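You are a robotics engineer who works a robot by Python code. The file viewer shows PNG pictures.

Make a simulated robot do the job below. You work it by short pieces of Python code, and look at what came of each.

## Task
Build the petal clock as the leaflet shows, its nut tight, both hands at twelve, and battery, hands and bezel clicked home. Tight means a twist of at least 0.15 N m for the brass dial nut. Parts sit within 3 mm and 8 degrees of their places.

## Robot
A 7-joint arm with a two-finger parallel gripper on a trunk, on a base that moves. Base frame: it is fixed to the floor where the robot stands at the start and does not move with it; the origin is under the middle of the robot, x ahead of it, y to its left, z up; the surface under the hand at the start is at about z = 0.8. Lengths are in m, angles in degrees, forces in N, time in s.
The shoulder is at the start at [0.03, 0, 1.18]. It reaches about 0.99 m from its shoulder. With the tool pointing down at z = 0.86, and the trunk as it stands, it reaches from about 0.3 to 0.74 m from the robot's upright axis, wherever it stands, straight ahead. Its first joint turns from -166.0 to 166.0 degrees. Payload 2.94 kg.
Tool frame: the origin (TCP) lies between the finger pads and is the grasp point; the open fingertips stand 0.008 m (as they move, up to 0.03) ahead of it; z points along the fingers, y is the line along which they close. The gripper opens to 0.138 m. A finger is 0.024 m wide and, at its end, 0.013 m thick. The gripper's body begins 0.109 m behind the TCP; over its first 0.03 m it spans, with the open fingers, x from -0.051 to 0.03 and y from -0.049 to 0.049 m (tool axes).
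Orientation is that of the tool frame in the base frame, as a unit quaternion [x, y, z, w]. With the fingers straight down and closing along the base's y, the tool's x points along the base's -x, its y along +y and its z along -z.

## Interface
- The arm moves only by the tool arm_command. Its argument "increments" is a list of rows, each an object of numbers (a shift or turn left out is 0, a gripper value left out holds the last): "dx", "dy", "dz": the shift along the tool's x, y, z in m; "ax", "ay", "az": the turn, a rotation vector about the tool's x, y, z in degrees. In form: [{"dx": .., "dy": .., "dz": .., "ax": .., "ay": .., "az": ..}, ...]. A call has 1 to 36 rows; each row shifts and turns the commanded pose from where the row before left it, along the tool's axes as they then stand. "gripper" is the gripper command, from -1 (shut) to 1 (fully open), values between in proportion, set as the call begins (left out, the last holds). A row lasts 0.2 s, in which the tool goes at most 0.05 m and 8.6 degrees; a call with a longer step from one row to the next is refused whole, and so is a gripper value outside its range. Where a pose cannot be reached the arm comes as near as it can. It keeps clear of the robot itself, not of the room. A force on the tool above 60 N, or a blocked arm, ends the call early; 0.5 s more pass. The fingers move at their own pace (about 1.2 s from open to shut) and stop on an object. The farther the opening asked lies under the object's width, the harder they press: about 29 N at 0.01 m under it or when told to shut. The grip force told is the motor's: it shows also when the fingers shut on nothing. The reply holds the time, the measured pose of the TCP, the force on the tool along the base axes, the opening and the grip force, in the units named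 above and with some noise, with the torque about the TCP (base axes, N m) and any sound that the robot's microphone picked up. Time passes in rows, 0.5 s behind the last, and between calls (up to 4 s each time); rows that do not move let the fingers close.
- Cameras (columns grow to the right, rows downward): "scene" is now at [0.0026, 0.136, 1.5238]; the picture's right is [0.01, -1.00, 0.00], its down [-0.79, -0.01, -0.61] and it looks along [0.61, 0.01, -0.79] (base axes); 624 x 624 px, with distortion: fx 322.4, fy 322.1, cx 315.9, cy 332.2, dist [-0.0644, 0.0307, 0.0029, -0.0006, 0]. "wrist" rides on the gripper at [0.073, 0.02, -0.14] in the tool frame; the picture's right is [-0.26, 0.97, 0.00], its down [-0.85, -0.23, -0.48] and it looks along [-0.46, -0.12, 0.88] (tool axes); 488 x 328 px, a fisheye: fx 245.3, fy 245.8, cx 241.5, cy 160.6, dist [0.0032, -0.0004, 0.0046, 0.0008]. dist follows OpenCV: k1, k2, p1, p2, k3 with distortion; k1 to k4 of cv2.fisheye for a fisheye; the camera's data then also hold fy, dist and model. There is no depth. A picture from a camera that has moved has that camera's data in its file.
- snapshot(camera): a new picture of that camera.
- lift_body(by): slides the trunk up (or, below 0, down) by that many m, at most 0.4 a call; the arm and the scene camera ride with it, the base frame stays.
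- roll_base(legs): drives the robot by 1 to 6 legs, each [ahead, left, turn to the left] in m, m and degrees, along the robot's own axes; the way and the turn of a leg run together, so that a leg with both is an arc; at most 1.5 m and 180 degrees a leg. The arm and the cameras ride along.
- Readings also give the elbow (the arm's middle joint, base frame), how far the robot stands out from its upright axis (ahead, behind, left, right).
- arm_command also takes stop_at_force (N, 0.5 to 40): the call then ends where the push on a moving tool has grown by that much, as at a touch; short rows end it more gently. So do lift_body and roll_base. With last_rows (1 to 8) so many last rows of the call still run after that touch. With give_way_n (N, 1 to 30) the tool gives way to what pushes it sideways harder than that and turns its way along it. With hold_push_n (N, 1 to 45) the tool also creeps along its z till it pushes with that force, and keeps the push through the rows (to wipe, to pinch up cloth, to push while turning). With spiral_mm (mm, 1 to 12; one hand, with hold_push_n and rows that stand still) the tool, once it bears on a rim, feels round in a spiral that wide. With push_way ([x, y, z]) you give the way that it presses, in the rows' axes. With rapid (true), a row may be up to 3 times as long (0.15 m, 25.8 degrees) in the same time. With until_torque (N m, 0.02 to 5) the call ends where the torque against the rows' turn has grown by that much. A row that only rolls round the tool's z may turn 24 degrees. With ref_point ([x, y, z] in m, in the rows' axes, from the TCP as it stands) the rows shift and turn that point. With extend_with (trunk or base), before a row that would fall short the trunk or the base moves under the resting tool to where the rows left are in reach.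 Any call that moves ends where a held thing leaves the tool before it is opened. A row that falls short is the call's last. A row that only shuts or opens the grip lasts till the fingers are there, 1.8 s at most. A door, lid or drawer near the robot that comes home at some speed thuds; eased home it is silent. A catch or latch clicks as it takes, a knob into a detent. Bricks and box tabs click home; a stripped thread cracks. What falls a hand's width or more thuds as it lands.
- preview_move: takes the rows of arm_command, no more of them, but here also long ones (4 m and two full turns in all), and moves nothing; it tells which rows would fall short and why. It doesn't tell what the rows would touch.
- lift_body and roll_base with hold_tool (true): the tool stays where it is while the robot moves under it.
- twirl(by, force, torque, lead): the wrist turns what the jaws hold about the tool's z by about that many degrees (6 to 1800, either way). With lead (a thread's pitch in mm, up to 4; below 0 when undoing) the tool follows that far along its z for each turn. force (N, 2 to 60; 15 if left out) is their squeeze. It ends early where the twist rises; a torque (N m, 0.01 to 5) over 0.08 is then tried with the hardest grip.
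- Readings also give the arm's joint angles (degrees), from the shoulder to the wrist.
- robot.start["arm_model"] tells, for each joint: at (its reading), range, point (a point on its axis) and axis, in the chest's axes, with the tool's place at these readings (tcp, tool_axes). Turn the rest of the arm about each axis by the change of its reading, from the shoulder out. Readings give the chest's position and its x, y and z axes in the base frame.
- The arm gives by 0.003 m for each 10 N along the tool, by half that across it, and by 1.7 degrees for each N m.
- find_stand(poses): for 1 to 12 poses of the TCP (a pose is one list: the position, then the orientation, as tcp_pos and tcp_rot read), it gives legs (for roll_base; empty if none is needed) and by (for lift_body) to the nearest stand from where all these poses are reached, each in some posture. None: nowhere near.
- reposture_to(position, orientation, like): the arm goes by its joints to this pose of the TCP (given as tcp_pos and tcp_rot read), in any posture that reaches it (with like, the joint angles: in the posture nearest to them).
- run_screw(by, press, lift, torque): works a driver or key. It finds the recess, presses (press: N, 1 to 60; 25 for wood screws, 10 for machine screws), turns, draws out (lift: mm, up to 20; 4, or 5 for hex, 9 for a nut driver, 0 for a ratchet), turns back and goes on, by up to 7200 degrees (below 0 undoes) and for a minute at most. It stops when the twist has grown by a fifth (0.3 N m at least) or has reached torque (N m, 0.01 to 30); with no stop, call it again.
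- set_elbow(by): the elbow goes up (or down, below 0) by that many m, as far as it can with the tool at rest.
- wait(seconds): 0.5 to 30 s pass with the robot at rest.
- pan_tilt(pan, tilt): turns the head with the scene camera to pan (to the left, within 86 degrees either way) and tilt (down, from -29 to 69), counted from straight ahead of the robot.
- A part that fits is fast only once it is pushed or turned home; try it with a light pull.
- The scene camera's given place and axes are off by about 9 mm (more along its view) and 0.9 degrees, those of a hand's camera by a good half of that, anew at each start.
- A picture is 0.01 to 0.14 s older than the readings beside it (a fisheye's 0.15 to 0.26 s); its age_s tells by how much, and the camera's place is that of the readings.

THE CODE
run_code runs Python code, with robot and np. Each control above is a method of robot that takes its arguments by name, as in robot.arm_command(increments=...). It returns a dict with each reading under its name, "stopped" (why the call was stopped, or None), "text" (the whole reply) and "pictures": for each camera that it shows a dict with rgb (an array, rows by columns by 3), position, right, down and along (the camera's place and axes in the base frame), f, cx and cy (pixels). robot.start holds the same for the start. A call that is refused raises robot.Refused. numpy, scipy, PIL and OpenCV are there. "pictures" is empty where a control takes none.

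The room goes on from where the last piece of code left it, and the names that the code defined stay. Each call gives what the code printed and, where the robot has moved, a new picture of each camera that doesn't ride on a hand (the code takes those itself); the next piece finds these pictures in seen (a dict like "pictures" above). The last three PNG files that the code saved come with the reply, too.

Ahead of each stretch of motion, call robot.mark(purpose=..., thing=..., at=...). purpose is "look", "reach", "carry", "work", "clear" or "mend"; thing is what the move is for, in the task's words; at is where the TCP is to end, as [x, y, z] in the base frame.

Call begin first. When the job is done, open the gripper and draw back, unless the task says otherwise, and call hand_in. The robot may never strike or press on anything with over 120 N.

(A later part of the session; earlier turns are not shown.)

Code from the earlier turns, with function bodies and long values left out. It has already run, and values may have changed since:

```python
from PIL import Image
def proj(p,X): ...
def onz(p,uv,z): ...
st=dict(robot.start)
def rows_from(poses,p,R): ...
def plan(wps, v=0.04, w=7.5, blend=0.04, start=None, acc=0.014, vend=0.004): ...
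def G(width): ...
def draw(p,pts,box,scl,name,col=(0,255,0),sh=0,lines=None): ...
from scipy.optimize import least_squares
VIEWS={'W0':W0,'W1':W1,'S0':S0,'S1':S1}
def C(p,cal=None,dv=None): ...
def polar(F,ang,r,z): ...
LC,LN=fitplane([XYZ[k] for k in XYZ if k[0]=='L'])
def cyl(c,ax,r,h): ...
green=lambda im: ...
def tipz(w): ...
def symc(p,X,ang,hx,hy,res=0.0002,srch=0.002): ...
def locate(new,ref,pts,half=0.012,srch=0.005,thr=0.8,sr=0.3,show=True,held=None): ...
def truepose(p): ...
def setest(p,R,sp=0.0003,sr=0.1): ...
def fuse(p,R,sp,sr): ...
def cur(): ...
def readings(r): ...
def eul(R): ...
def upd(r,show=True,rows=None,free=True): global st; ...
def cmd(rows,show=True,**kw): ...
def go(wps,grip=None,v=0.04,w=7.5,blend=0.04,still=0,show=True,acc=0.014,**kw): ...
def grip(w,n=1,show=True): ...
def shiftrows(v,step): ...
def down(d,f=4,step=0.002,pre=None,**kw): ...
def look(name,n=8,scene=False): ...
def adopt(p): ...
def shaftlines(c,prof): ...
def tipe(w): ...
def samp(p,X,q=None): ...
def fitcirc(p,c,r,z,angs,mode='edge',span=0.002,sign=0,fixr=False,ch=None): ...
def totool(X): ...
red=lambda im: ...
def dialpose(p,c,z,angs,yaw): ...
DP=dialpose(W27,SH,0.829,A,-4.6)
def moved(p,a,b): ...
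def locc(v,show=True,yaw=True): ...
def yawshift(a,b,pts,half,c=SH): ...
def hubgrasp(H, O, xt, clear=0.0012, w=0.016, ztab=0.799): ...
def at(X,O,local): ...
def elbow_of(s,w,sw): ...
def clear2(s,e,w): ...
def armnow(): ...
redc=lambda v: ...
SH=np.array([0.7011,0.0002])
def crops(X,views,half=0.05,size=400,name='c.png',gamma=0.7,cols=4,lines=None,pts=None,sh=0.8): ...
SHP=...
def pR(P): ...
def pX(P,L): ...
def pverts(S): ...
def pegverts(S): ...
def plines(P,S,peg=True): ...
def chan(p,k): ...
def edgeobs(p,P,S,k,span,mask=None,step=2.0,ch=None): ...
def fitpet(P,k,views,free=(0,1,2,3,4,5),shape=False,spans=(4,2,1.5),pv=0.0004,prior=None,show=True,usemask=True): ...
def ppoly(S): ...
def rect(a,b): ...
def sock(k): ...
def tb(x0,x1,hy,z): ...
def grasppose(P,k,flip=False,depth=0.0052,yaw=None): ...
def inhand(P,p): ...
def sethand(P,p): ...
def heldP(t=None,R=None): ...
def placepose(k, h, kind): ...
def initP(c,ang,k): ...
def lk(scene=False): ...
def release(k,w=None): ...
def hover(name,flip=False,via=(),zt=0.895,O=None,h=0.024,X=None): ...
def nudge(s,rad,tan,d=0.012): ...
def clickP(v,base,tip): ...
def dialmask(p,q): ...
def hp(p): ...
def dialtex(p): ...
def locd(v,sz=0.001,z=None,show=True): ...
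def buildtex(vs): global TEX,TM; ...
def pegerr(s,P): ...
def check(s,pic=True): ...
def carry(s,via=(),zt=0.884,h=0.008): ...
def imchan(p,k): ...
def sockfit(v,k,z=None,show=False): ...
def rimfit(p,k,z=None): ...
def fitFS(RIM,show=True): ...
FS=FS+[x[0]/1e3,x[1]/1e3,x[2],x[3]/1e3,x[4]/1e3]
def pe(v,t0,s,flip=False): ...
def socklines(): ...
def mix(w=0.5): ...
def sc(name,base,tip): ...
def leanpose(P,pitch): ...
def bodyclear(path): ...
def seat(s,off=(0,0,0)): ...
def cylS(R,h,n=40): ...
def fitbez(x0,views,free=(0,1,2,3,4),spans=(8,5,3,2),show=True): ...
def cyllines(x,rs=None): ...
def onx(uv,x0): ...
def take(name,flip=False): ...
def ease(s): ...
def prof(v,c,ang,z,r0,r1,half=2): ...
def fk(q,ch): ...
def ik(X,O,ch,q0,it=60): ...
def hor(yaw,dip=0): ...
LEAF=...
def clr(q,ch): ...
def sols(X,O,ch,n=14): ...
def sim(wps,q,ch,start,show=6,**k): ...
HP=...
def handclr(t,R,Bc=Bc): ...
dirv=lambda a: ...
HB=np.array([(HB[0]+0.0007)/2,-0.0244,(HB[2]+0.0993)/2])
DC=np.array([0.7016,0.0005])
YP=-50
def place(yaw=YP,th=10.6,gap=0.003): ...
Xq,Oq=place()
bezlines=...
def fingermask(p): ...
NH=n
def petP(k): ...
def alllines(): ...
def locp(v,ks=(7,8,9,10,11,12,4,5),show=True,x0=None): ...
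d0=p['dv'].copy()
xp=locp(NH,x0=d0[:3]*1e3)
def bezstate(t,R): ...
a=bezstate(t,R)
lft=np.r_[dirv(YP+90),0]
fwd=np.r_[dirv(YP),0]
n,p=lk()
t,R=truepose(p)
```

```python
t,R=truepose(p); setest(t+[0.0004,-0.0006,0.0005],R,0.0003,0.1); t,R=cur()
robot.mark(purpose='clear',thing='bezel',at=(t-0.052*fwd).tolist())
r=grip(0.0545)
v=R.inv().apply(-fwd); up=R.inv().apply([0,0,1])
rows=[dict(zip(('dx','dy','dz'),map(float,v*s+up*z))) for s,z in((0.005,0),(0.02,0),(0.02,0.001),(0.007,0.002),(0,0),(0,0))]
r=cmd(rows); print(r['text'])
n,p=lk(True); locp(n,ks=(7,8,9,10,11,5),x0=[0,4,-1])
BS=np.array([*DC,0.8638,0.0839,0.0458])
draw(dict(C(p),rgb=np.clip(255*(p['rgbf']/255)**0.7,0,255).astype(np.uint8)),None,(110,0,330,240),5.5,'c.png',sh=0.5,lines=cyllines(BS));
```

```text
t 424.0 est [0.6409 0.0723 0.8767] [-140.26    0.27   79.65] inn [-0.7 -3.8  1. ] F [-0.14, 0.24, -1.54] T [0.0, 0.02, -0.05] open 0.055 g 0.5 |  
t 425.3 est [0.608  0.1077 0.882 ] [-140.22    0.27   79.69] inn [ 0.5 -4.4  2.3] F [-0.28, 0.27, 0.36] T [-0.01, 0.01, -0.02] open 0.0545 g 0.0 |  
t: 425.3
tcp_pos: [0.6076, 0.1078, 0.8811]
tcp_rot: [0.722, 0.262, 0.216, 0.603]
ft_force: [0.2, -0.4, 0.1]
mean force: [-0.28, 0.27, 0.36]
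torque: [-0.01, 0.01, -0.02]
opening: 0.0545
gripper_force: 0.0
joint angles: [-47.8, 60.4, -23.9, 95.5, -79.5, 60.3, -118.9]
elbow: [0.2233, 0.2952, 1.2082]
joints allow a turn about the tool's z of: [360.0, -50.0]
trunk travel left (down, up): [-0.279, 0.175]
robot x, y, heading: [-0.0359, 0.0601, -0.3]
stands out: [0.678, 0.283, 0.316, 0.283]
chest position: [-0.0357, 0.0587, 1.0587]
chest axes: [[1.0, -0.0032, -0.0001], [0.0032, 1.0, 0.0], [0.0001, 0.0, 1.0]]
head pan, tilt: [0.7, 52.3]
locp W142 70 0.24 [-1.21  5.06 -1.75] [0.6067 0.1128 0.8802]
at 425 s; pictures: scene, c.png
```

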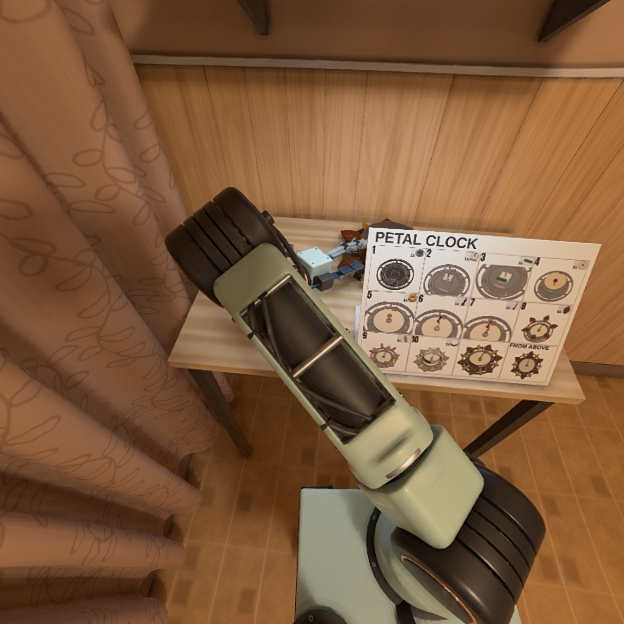

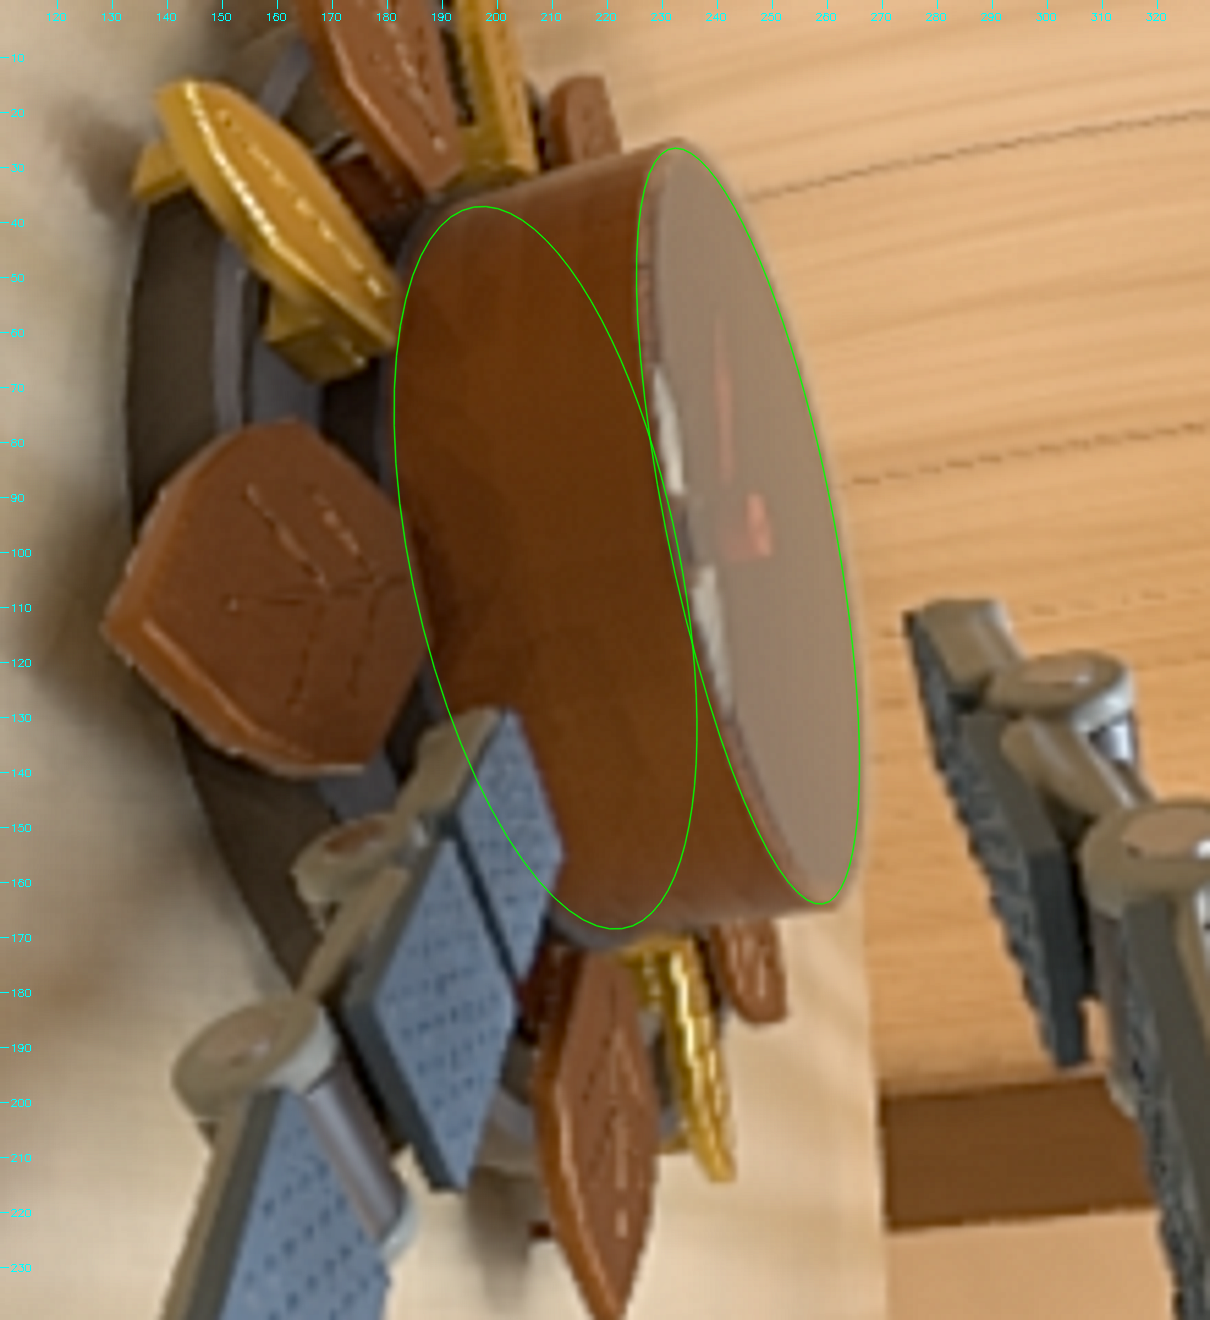

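```python
adopt(p); t,R=cur()
Opr=hor(YP,50); tipl=np.array([0,-0.012,0.0275]); Xpr=at([*DC,0.8672],Opr,tipl); print(Xpr)
wps=[(t+[0,0,0.028]+0.008*fwd,hor(YP,22)),(Xpr+[0,0,0.02]-0.02*fwd,Opr),(Xpr+[0,0,0.008],Opr)]
qq=sim(wps,np.array(st['joint angles']),np.array(st['chest position']),(t,R),v=0.03)
low=min(((X+O.apply(L))[2] if np.linalg.norm((X+O.apply(L))[:2]-DC)<0.092 else 9) for X,O in plan(wps,v=0.01) for L in([0,-0.013,0.028],[0,-0.0205,-0.01],[0,-0.049,-0.109])); print('lowest over bezel',low)
txt=robot.preview_move(increments=rows_from(plan(wps+[(Xpr-[0,0,0.01],Opr)],v=0.03),t,R)[:36])['text']; print(txt)
if 'every row' in txt and low>0.872:
    robot.mark(purpose='work',thing='bezel',at=Xpr.tolist())
    r=go(wps,grip=-1.0,v=0.025,w=6,acc=0.008,still=2,blend=0.02)
    n,p=lk(); locp(n,ks=(7,8,9,10,11,12,5,6),x0=[0,0,0]); t,R=truepose(p); print('tip',t+R.apply(tipl))
    B13=fitbez(BS,[n],free=(0,1,2),spans=(3,2,2))
    draw(dict(C(p),rgb=np.clip(255*(p['rgbf']/255)**0.7,0,255).astype(np.uint8)),None,(60,0,400,280),4,'c.png',sh=0.5,lines=cyllines(BS)+alllines());
```

```text
[0.6961 0.007  0.896 ]
fail at 6 [0.6864 0.0186 0.9126]
lowest over bezel 0.874174190168754
every row is in reach
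t 428.0 est [0.6974 0.0015 0.904 ] [-140.12   -0.08   39.88] inn [ 1.2 -5.5  0. ] F [0.11, 0.02, 0.31] T [-0.03, -0.03, -0.01] open 0.0 g 23.1 |  
locp W143 187 0.25 [-0.28  3.4   0.9 ] [0.6971 0.0049 0.9049]
tip [ 0.7025 -0.0015  0.8761]
bezel [0.7011 0.0031 0.8685 0.0839 0.0458] bottom 0.8227 [16] 0.16
at 428 s; pictures: scene, c.png
```

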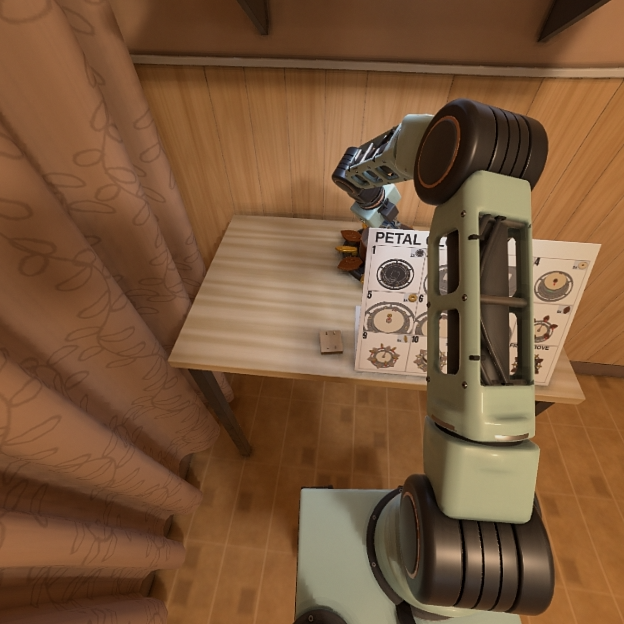

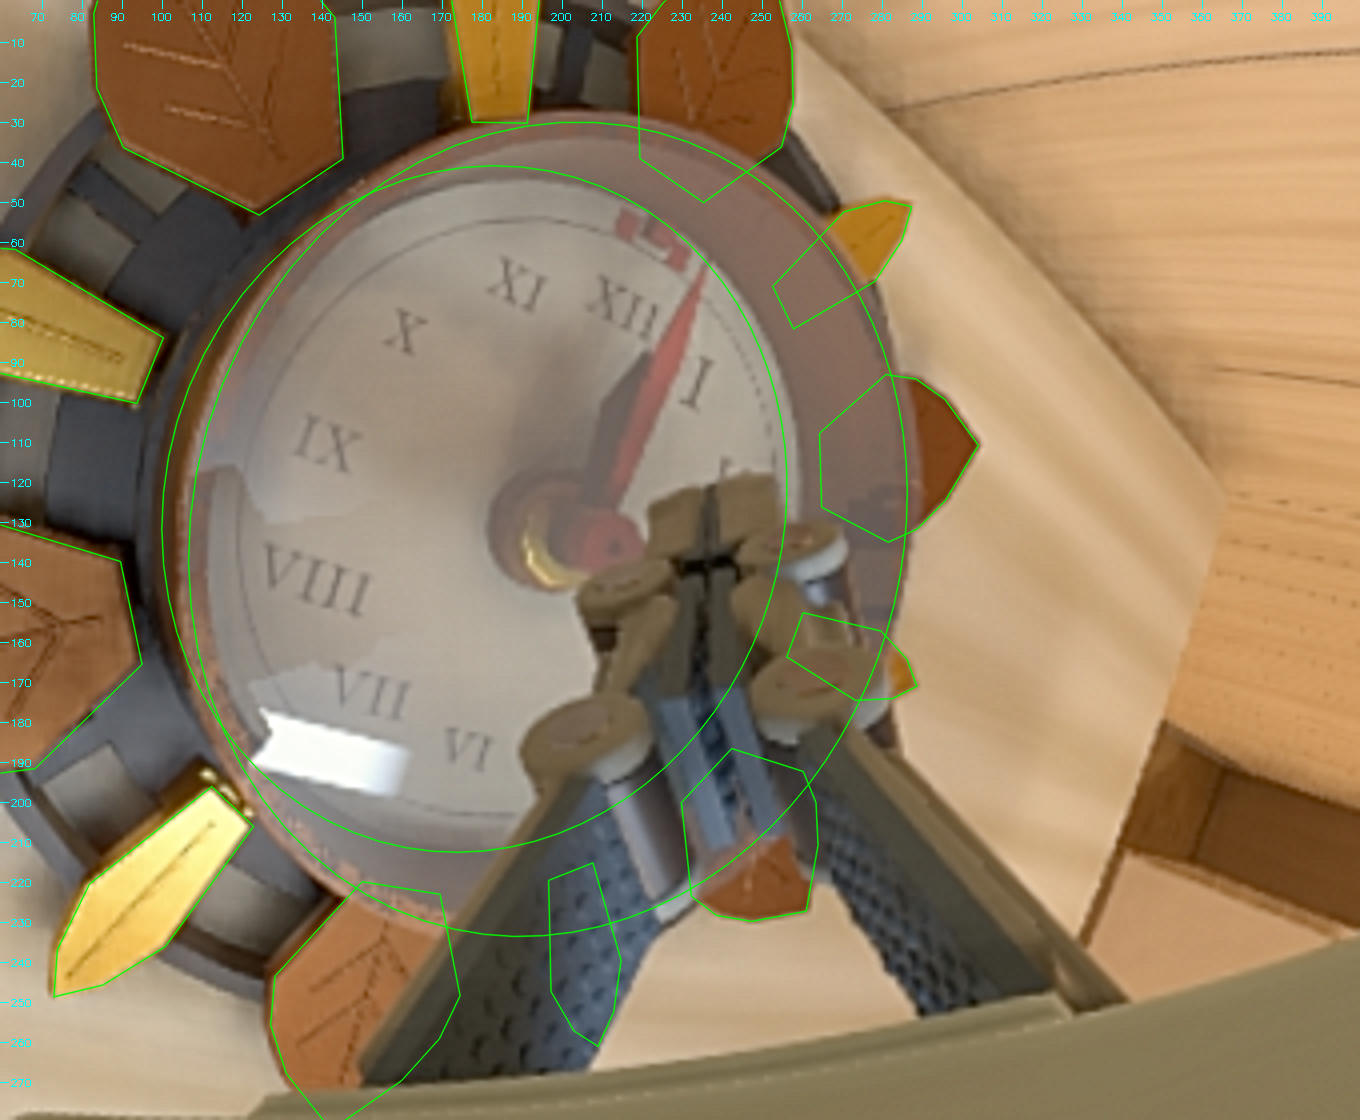

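```python
print(st['joint angles'],clr(np.array(st['joint angles']),np.array(st['chest position'])))
adopt(p); z0=st['tcp_pos'][2]
r=cmd(shiftrows([-0.0008,0.0015,-0.005],0.0027)+shiftrows([0,0,-0.018],0.0015),stop_at_force=15); print(r['text']); print('sank',z0-r['tcp_pos'][2])
```

```text
[3.6, 48.7, 18.4, 76.3, -65.1, 51.8, -172.9] {'table': 0.175, 'leaf': 0.052, 'shelf': 0.151, 'curt': 0.372, 'trunk': 0.191, 'head': 0.188}
t 431.2 est [0.6967 0.0038 0.8949] [-140.08   -0.14   40.57] inn None F [-0.1, 0.8, 2.9] T [-0.04, -0.02, 0.02] open 0.0 g 23.1 | stopped in row 14: the force on the tool changed by as much  {'heard': 'snap', 'stopped in row 14': "the force on the tool changed by as much as was asked; the commanded pose now lies on the row's line, as far along as the tool got"}
t: 431.2
tcp_pos: [0.6964, 0.0038, 0.8944]
tcp_rot: [0.882, 0.319, 0.12, 0.326]
ft_force: [-0.1, 0.8, 2.9]
torque: [-0.04, -0.02, 0.02]
opening: 0.0
gripper_force: 23.1
joint angles: [2.7, 49.3, 17.3, 77.0, -66.4, 51.0, -170.8]
elbow: [0.2887, 0.0574, 1.2692]
joints allow a turn about the tool's z of: [360.0, 0.0]
trunk travel left (down, up): [-0.279, 0.174]
robot x, y, heading: [-0.0359, 0.0601, -0.3]
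stands out: [0.761, 0.283, 0.283, 0.283]
chest position: [-0.0359, 0.0588, 1.0586]
chest axes: [[1.0, -0.0032, 0.0003], [0.0032, 1.0, 0.0], [-0.0003, 0.0, 1.0]]
head pan, tilt: [0.7, 52.3]
heard: snap
stopped in row 14: the force on the tool changed by as much as was asked; the commanded pose now lies on the row's line, as far along as the tool got
sank 0.008500000000000063
at 431 s; pictures: scene
```

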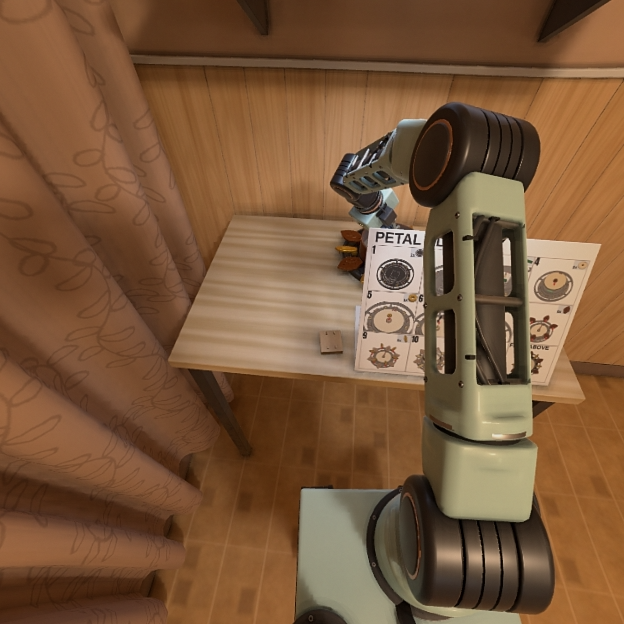

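```python
t,R=cur(); Xf=t+[0,0,0.085]-0.045*fwd
robot.mark(purpose='clear',thing='bezel',at=Xf.tolist())
path=plan([(t+[0,0,0.03],None),(Xf,None)],v=0.025,acc=0.012,blend=0.02); rows=rows_from(path,t,R); k=[i for i,(X,O) in enumerate(path) if X[2]>t[2]+0.035][0]+1
print(robot.preview_move(increments=rows)['text'],len(rows),k)
cmd(rows[:k],show=False); r=cmd(rows[k:]+[dict(dx=0)]*3,gripper=G(0.09))
n,p=lk(True); print(clr(np.array(r['joint angles']),np.array(r['chest position'])))
locp(n,ks=range(12),x0=[0,3,0])
draw(dict(C(p),rgb=np.clip(255*(p['rgbf']/255)**0.7,0,255).astype(np.uint8)),None,(20,0,340,260),4.5,'c.png',sh=0.5);
draw(dict(C(p),rgb=np.clip(255*(p['rgbf']/255)**0.7,0,255).astype(np.uint8)),None,(20,0,340,260),4.5,'d.png',sh=0.5,lines=alllines()+cyllines(BS));
```

```text
every row is in reach 7 3
t 433.8 est [0.6686 0.0375 0.979 ] [-139.92   -0.17   40.  ] inn [ 0.9 -0.4  0.2] F [0.06, -0.2, 0.12] T [0.02, -0.02, -0.02] open 0.0896 g 0.1 |  
{'table': 0.249, 'leaf': 0.085, 'shelf': 0.116, 'curt': 0.34, 'trunk': 0.189, 'head': 0.175}
locp W144 222 0.21 [0.78 2.52 0.37] [0.6694 0.04   0.9794]
at 434 s; pictures: scene, c.png, d.png
```

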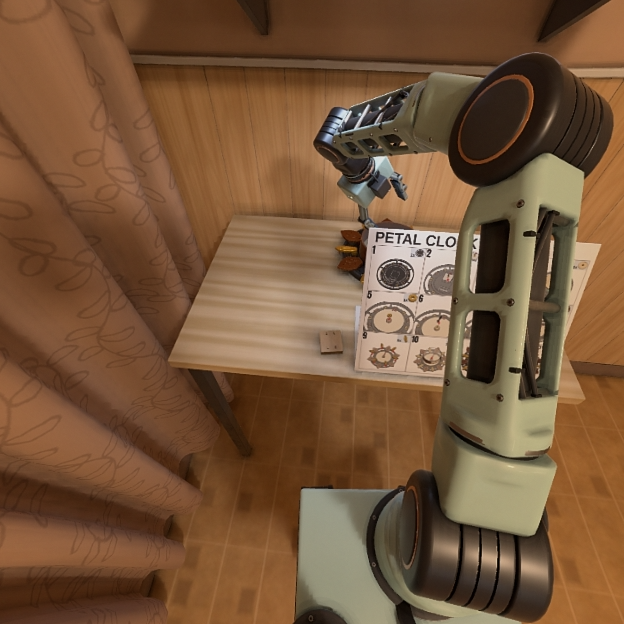

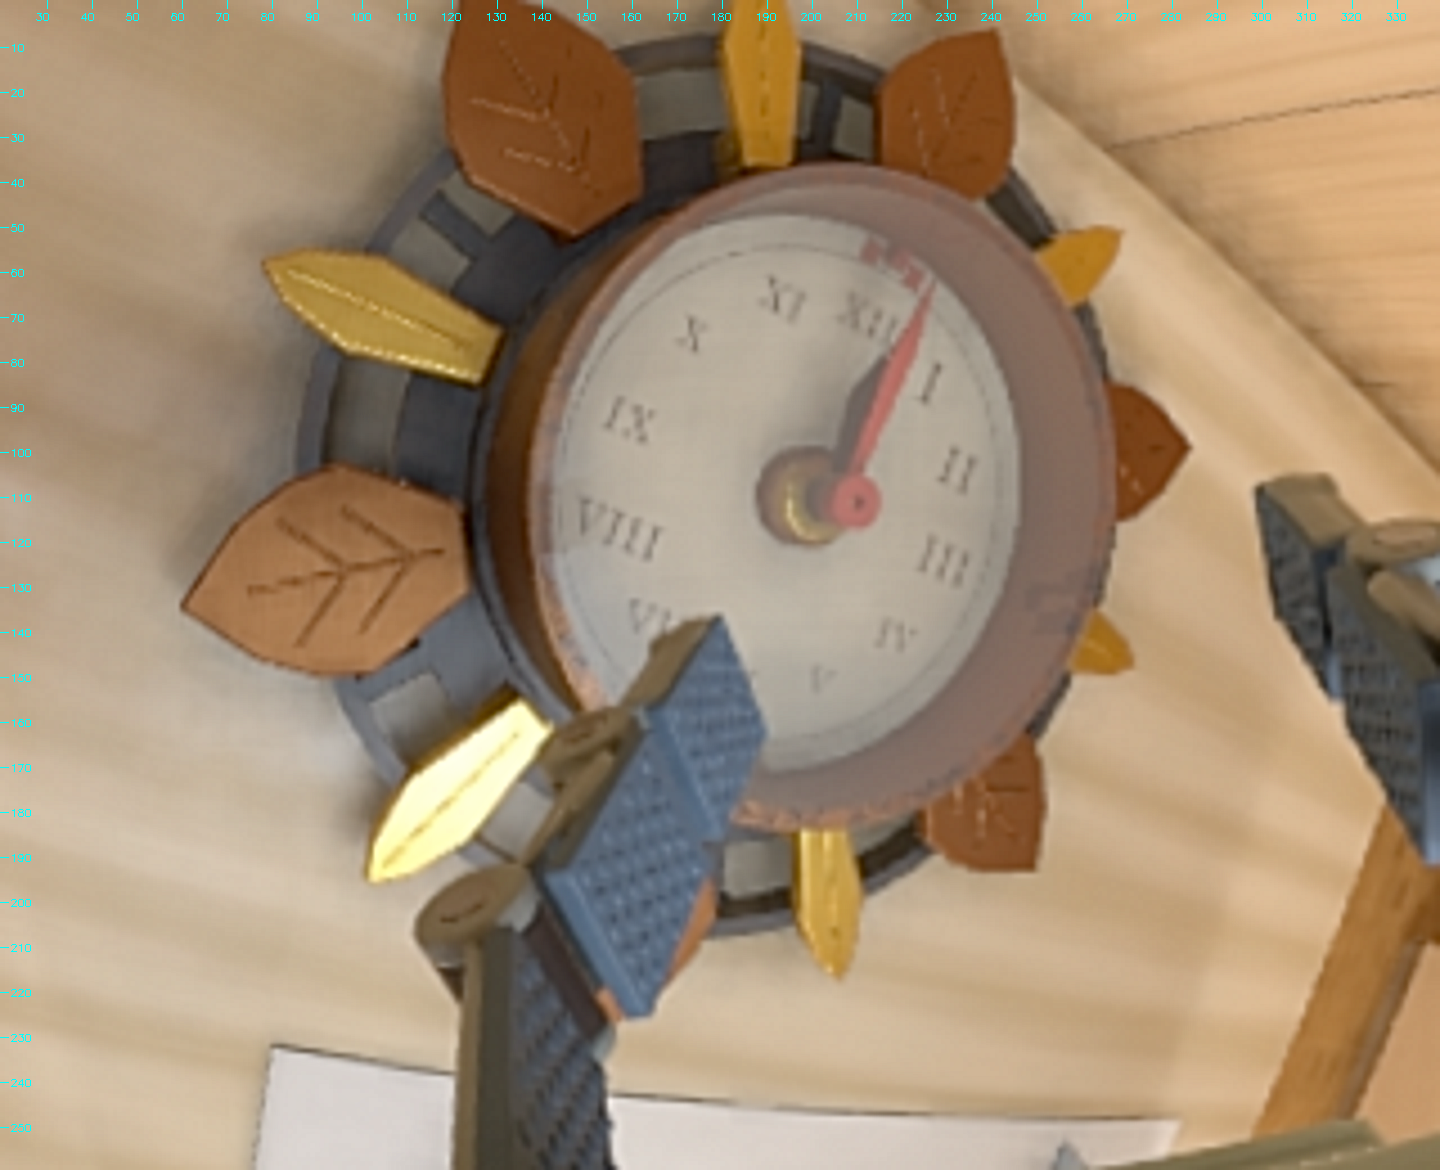

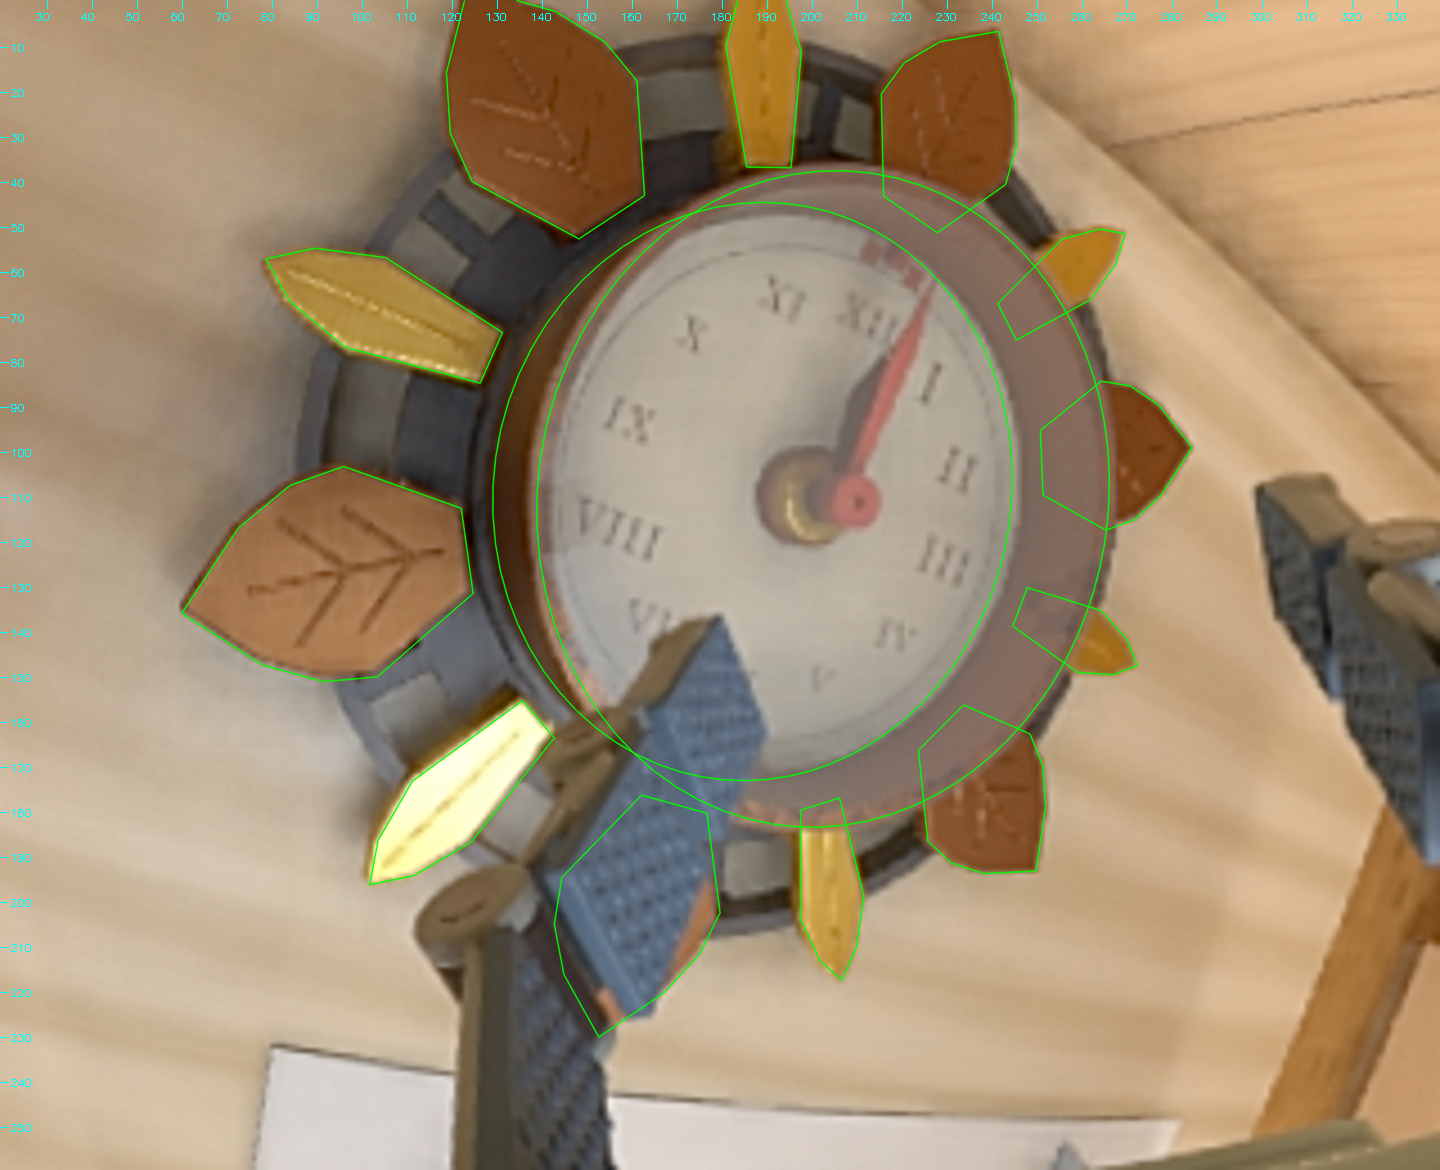

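```python
q=C(p)
for nm,uv,z in[('red tip',(227.6,61.3),0.856),('red hub',(209.8,111),0.861)]:
    X=onz(q,np.array([uv]),z)[0]; print(nm,X,np.round(np.degrees(np.arctan2(X[1]-SH[1],X[0]-SH[0]))-DP[1],1),np.linalg.norm(X[:2]-SH[:2]))
L=[np.array([polar([*SH[:2],DP[1]],0,r_,z) for r_ in(0,l)]) for z,l in((0.856,0.066),(0.847,0.046))]
draw(dict(q,rgb=np.clip(255*(p['rgbf']/255)**0.8,0,255).astype(np.uint8)),None,(170,40,260,130),9,'c.png',sh=0.5,lines=L)
c,r_,e=fitcirc(p,DC,0.0839,0.8645,np.r_[np.arange(-150,30,4)],'edge',0.003,sign=1); print('bezel top centre',c,r_,e,'frame',FS[:2])
s=VIEWS['SW133'] if 'SW133' in VIEWS else None
print([k for k in VIEWS if k.startswith('SW')])
s=VIEWS['SW134']; Image.fromarray(s['rgb']).crop((350,295,580,390)).resize((1380,570),Image.BICUBIC).save('d.png')
```

```text
red tip [ 0.7664 -0.0036  0.856 ] 1.2 0.06544185950038539
red hub [0.7015 0.0014 0.861 ] 75.0 0.0013239411363284155
bezel top centre [0.702  0.0008 0.8645] 0.08277199818756231 0.451846919921603 frame [0.7015 0.001 ]
['SW2', 'SW52', 'SW61', 'SW133', 'SW134', 'SW138', 'SW142', 'SW144']
at 434 s; pictures: c.png, d.png
```

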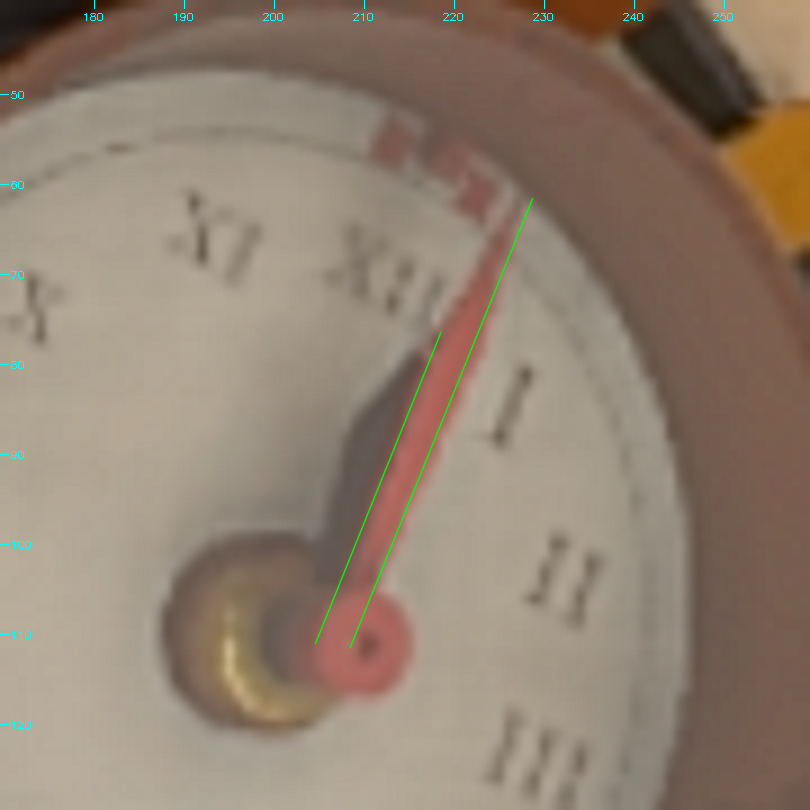

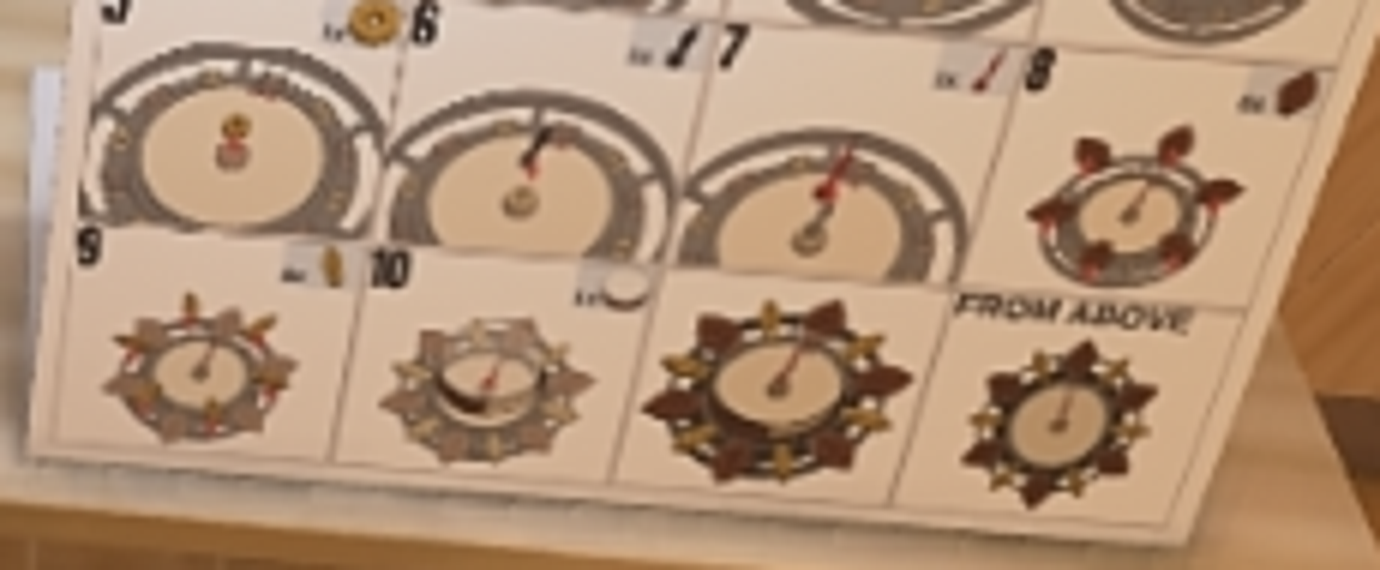

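```python
print(cur())
print(fwd)
from PIL import Image
r=robot.snapshot(camera='scene')
im=r['pictures']['scene']['rgb']
Image.fromarray(im).resize((1248,1248),Image.LANCZOS).save('final_scene.png')
r=robot.snapshot(camera='wrist')
im=r['pictures']['wrist']['rgb']
Image.fromarray(im).resize((1464,984),Image.LANCZOS).save('final_wrist.png')
print(r['text'])
```

```text
(array([0.6686, 0.0375, 0.979 ]), Rotation.from_matrix(array([[ 0.7652,  0.4917,  0.4156],
                            [ 0.6438, -0.5874, -0.4904],
                            [ 0.003 ,  0.6428, -0.766 ]])))
[ 0.6428 -0.766   0.    ]
(wps, grip=None, v=0.04, w=7.5, blend=0.04, still=0, show=True, acc=0.014, **kw)
taken
at 434 s; pictures: final_scene.png, final_wrist.png
```

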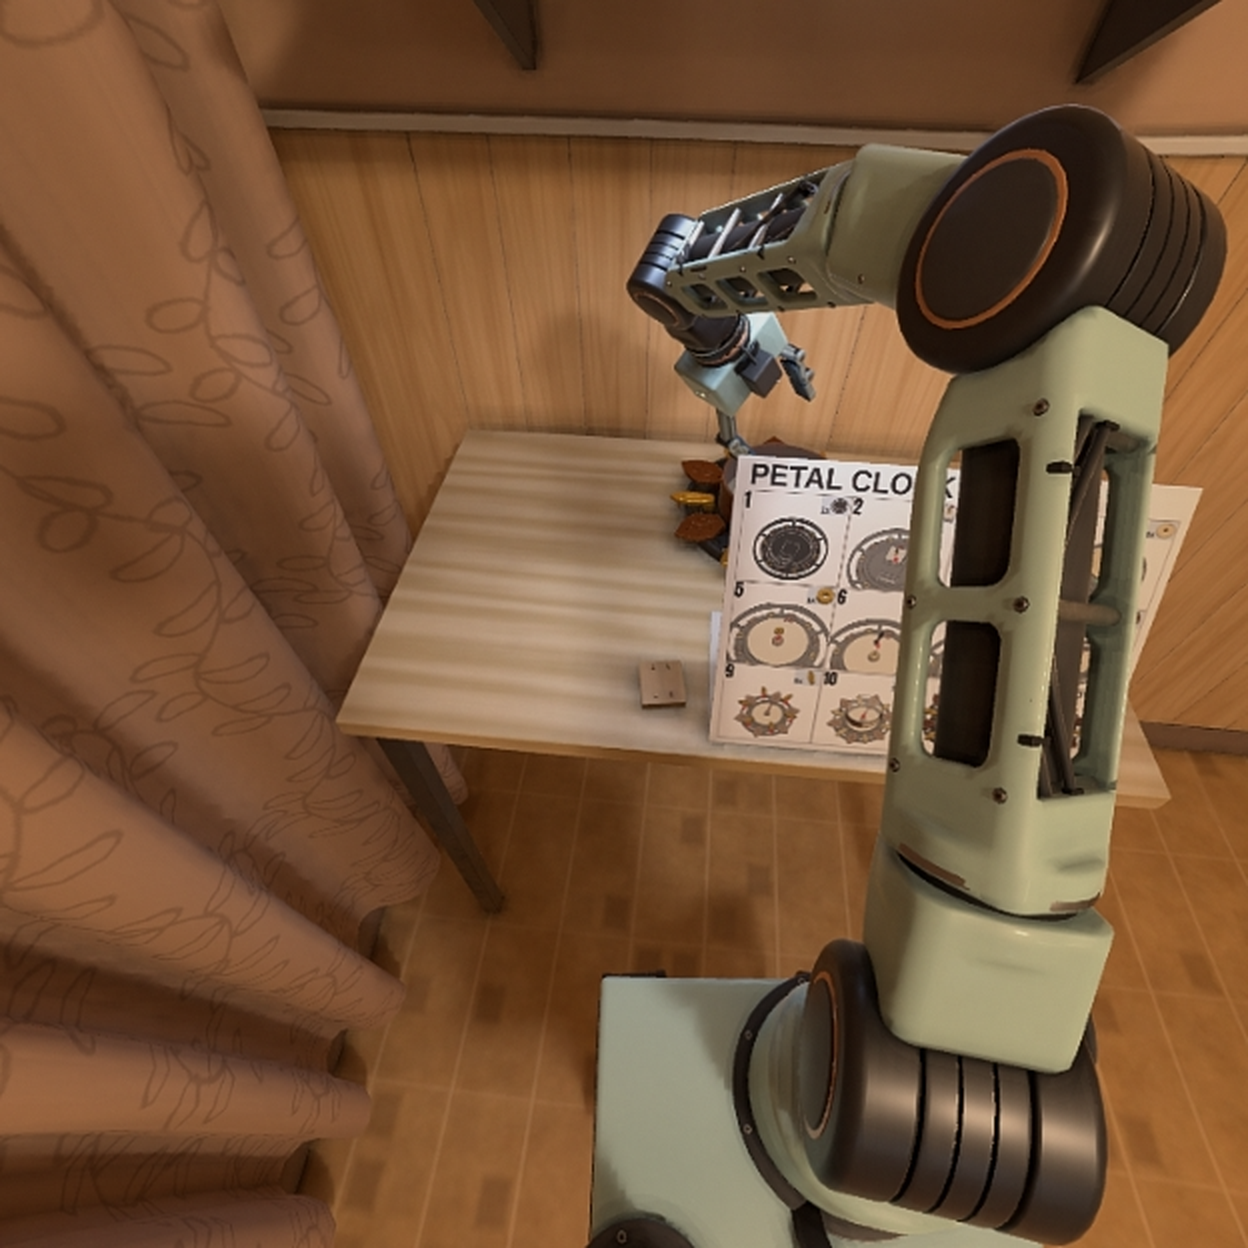

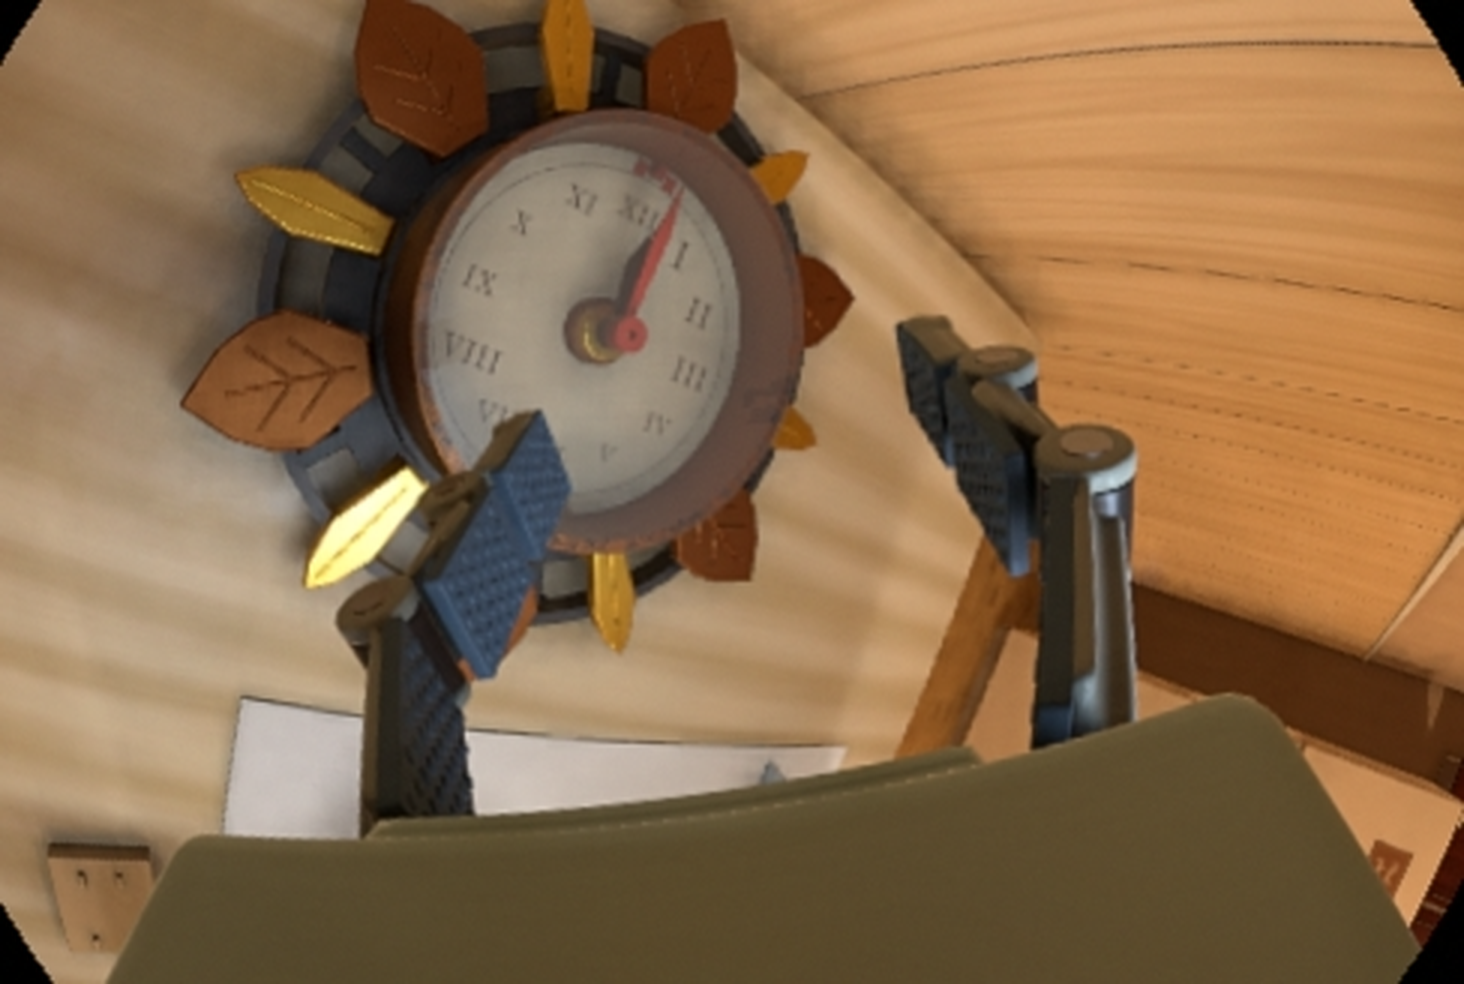

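```python
p,R=cur()
tgt=p+np.array([0,0,0.03])-0.07*fwd
rows=rows_from(plan([(tgt,None)],0.04,7.5,0.04,acc=0.014),p,R)
print(tgt,len(rows))
print(robot.preview_move(increments=rows)['text'])
```

```text
[0.6236 0.0911 1.009 ] 5
every row is in reach
at 434 s; pictures: scene
```

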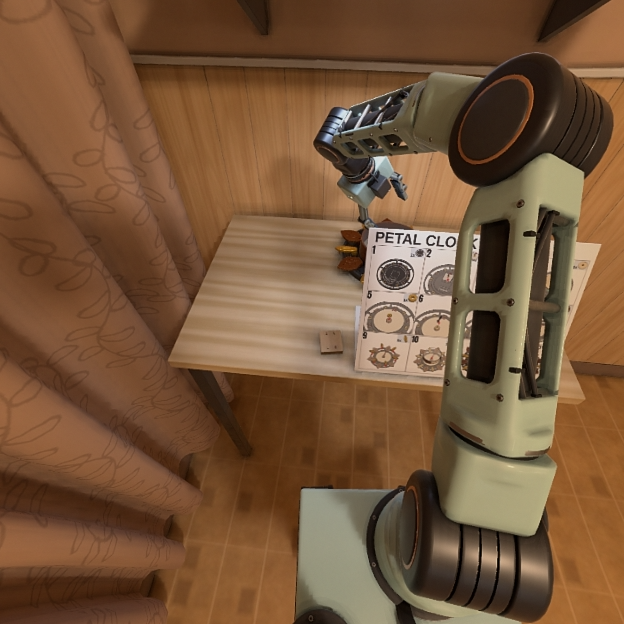

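```python
names=[k for k in globals().keys() if not k.startswith('_')]
print(names)
s=robot.snapshot(camera='scene')['pictures']['scene']
print({k:v for k,v in s.items() if k!='rgb'})
```

```text
['robot', 'np', 'seen', 'Image', 'cv2', 'json', 's', 'w', 'ps', 'pw', 'crop', 'Rot', 'snap', 'K', 'Rc', 'ray', 'proj', 'onz', 'tri', 'S0', 'W0', 'sc', 'sb', 'wc', 'n', 'a', 'b', 'plane_view', 'sharpen', 'TL', 'BL', 'TR', 'U', 'V', 'im', 'topview', 'Slerp', 'R0', 'ori', 'st', 'LOG', 'cur', 'upd', 'rows_from', 'plan', 'go', 'prev', 'G', 'wps', 'uv', 'r', 'W1', 'S1', 'i', 'p', 'R', 'draw', 'tips', 'least_squares', 'lil_matrix', 'MP', 'MR', 'toolpose', 'CAL', 'kind', 'C', 'patch', 'match', 'VIEWS', 'PTS', 'FING', 'XYZ', 'BA', 'w1', 'wb', 's6', 's8', 'fitplane', 'autopts', 'corners', 'LC', 'LN', 'pix', 'k', 'x', 'd', 'P', 'look', 'W2', 'UP', 'extend', 'PET', 'X', 'ob', 'o', 'm', 'tipz', 'tipsof', 'armclear', 'armnow', 'W3', 'px', 'h', 'rep', 'M', 'z', 'Q', 'e', 'W3b', 'g', 'W3c', 'c', 'T', 's9', 's3', 's10', 's4', 'zat', 'grip', 'W4', 'S4', 'W5', 'sq', 'mc', 'my', 'W6', 'box', 'W7', 'ad', 'f', 'ref', 'pr', 'X_', 'ks', 'res', 'polar', 'fpt', 'FR', 'circ', 'tv', 'L', 'inhand', 'zt', 'tgt', 'Y', 'W8', 'down', 'W9', 'W10', 'tvp', 't', 'onplane', 'cyl', 'blob', 'green', 'BAT', 'ims', 'OB', 'zb', 'PB', 'W11', 'W12', 'W13', 'BH', 'OH', 'W14', 'symc', 't_', 'R_', 'tb', 'W15', 'l', 'fingermask', 'locate', 'truepose', 'SOCK', 'MOV', 'W15b', 'EST', 'setest', 'fuse', 'readings', 'eul', 'KEYS', 'cmd', 'shiftrows', 'adopt', 'W16', 'W17', 'W18', 'W19', 'DC', 'OD', 'W20', 'shaftlines', 'PROF', 'A', 'B', 'rows', 'W21', 'W22', 'tipe', 'W23', 'samp', 'g1d', 'fitcirc', 'totool', 'red', 'v', 'tv_', 'q', 'out', 'socklines', 'SH', 'tg', 'W24', 'W25', 'W26', 'W27', 'NUT', 'ON', 'W28', 'W29', 'W30', 'O2', 'W31',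 'DIAL', 'dialpose', 'DP', 'moved', 'an', 'locd', 'NH', 'u', 'locc', 'W32', 'W33', 'W34', 'W35', 'W36', 'W37', 'W38', 'W39', 'W40', 'LM', 'yawshift', 'W41', 'W42', 'W43', 'HH', 'OHh', 'zh', 'hubgrasp', 'PH', 'W44', 'W45', 'W46', 'tip', 'wid', 'hy', 'p0', 'Rg', 'HT', 'HB', 'OP', 'at', 'P1', 'W47', 'W48', 'W49', 'W50', 'W51', 'LE', 'elbow_of', 'clear2', 'TG', 'bx', 'by', 'dz', 'xy', 'sw', 'MH', 'OM', 'W52', 'W53', 'redc', 'W54', 'AN', 'W55', 'W56', 'W57', 'hb', 'W58', 'W59', 'W60', 'inspect', 'crops', 'map_coordinates', 'ConvexHull', 'SHP', 'ppoly', 'pR', 'pX', 'pverts', 'pegverts', 'plines', 'chan', 'imchan', 'edgeobs', 'fitpet', 'P2', 'vs', 'b1_', 'b2_', 'src', 'BIAS', 'P6', 's1', 'rect', 'row', 'FS', 'sock', 'W', 'PP', 'GX', 'GW', 'grasppose', 'O', 'src2', 'SB', 'ST', 'bz', 'HELD', 'sethand', 'heldP', 'placepose', 'initP', 'os', 'NV', 'lk', 'NAME', 'OPEN', 'release', 'hover', 'ASK', 'take', 'carry', 'seat', 'ok', 'check', 'nudge', 'clickP', 'O_', 'sp', 'gf', 'DR', 'gx', 'GXY', 'GR', 'GP', 'dialmask', 'hp', 'dialtex', 'num', 'den', 'm_', 'TEX', 'TM', 'rimfit', 'old', 'buildtex', 'pegerr', 'y', 'sockfit', 'RIM', 'fitFS', 'pe', 'txt', 'Wl', 'H', 's_', 'P0', 'sd', 'xs', 'zs', 'mix', 'leanpose', 'E', 'bodyclear', 'Xs', 'Os', 'via', 'BZ', 'cylS', 'fitbez', 'cyllines', 'onx', 'nm', 'ease', 'prof', 'Ob', 'Xb', 'B1', 'B2', 'dch', 'Xc', 'B3', 'B4', 'B5', 'Oc', 'B6', 'B7', 'AM', 'QA', 'QR', 'AP', 'AX', 'TA', 'fk', 'ik', 'hor', 'LEAF', 'clr', 'rng', 'sols', 'Bc', 'u0', 'Xp', 'place', 'cz', 'ch', 'sim', 'ch0', 'Xe', 's0', 'yaw', 'q1', 'Xq', 'Oq', 'q2', 'q3', 'HP', 'handclr', 'qe', 'seen_', 'path', 'F', 'c0', 'yw', 'dirv', 'rows2', 'B8', 'yawp', 'Op', 'Xh', 'B9', 'B10', 'B11', 'B12', 'YP', 'qq', 'bezlines', 'petP', 'alllines', 'sz', 'locp', 'd0', 'xp', 'bezstate', 'lft', 'fwd', 'up',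 'BS', 'Opr', 'tipl', 'Xpr', 'low', 'B13', 'z0', 'Xf', 'r_']
{'position': array([-0.0347,  0.1946,  1.4029]), 'right': array([ 0.0088, -1.    ,  0.    ]), 'down': array([-0.7909, -0.007 , -0.6119]), 'along': array([ 0.6119,  0.0054, -0.791 ]), 'f': 322.4, 'cx': 315.9, 'cy': 332.2, 'fy': 322.1, 'dist': array([-0.0644,  0.0307,  0.0029, -0.0006,  0.    ]), 'model': 'radial', 'age_s': 0.042}
at 434 s; pictures: none, as the robot has not moved
```

```python
print(LEAF if not hasattr(LEAF,'shape') else (LEAF.shape, LEAF.min(0), LEAF.max(0)))
print(LC)
```

```text
((85, 3), array([ 0.325, -0.32 ,  0.8  ]), array([0.5  , 0.121, 1.065]))
[ 0.3793 -0.0442  0.9237]
at 434 s; pictures: none, as the robot has not moved
```

```python
p,R=cur()
def leafd(t): 
    S=t+R.apply(HP); return np.linalg.norm(S[:,None]-LEAF[None],axis=2).min()
tgt=p+np.array([0,0.06,0.045])+np.array([-0.015,0,0])
ds=[round(leafd(p+(tgt-p)*u),3) for u in np.linspace(0,1,5)]
print(tgt,ds)
rows=rows_from(plan([(tgt,None)],0.04,7.5,0.04,acc=0.014),p,R)
pv=robot.preview_move(increments=rows)['text']; print(pv)
if min(ds)>0.05 and 'every row is in reach' in pv:
    robot.mark(purpose='clear',thing='bezel',at=[float(x) for x in tgt])
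    r=go([(tgt,None)])
    r=robot.snapshot(camera='wrist')
    Image.fromarray(r['pictures']['wrist']['rgb']).resize((1464,984),Image.LANCZOS).save('final_wrist.png')
```

```text
[0.6536 0.0975 1.024 ] [np.float64(0.064), np.float64(0.07), np.float64(0.079), np.float64(0.081), np.float64(0.084)]
every row is in reach
t 435.1 est [0.6537 0.0971 1.0229] [-139.87   -0.2    39.94] inn [ 0.2 -0.8 -1.8] F [-0.5, -0.1, 0.2] T [-0.01, 0.01, -0.03] open 0.0896 g 0.0 |
at 435 s; pictures: scene, final_wrist.png
```

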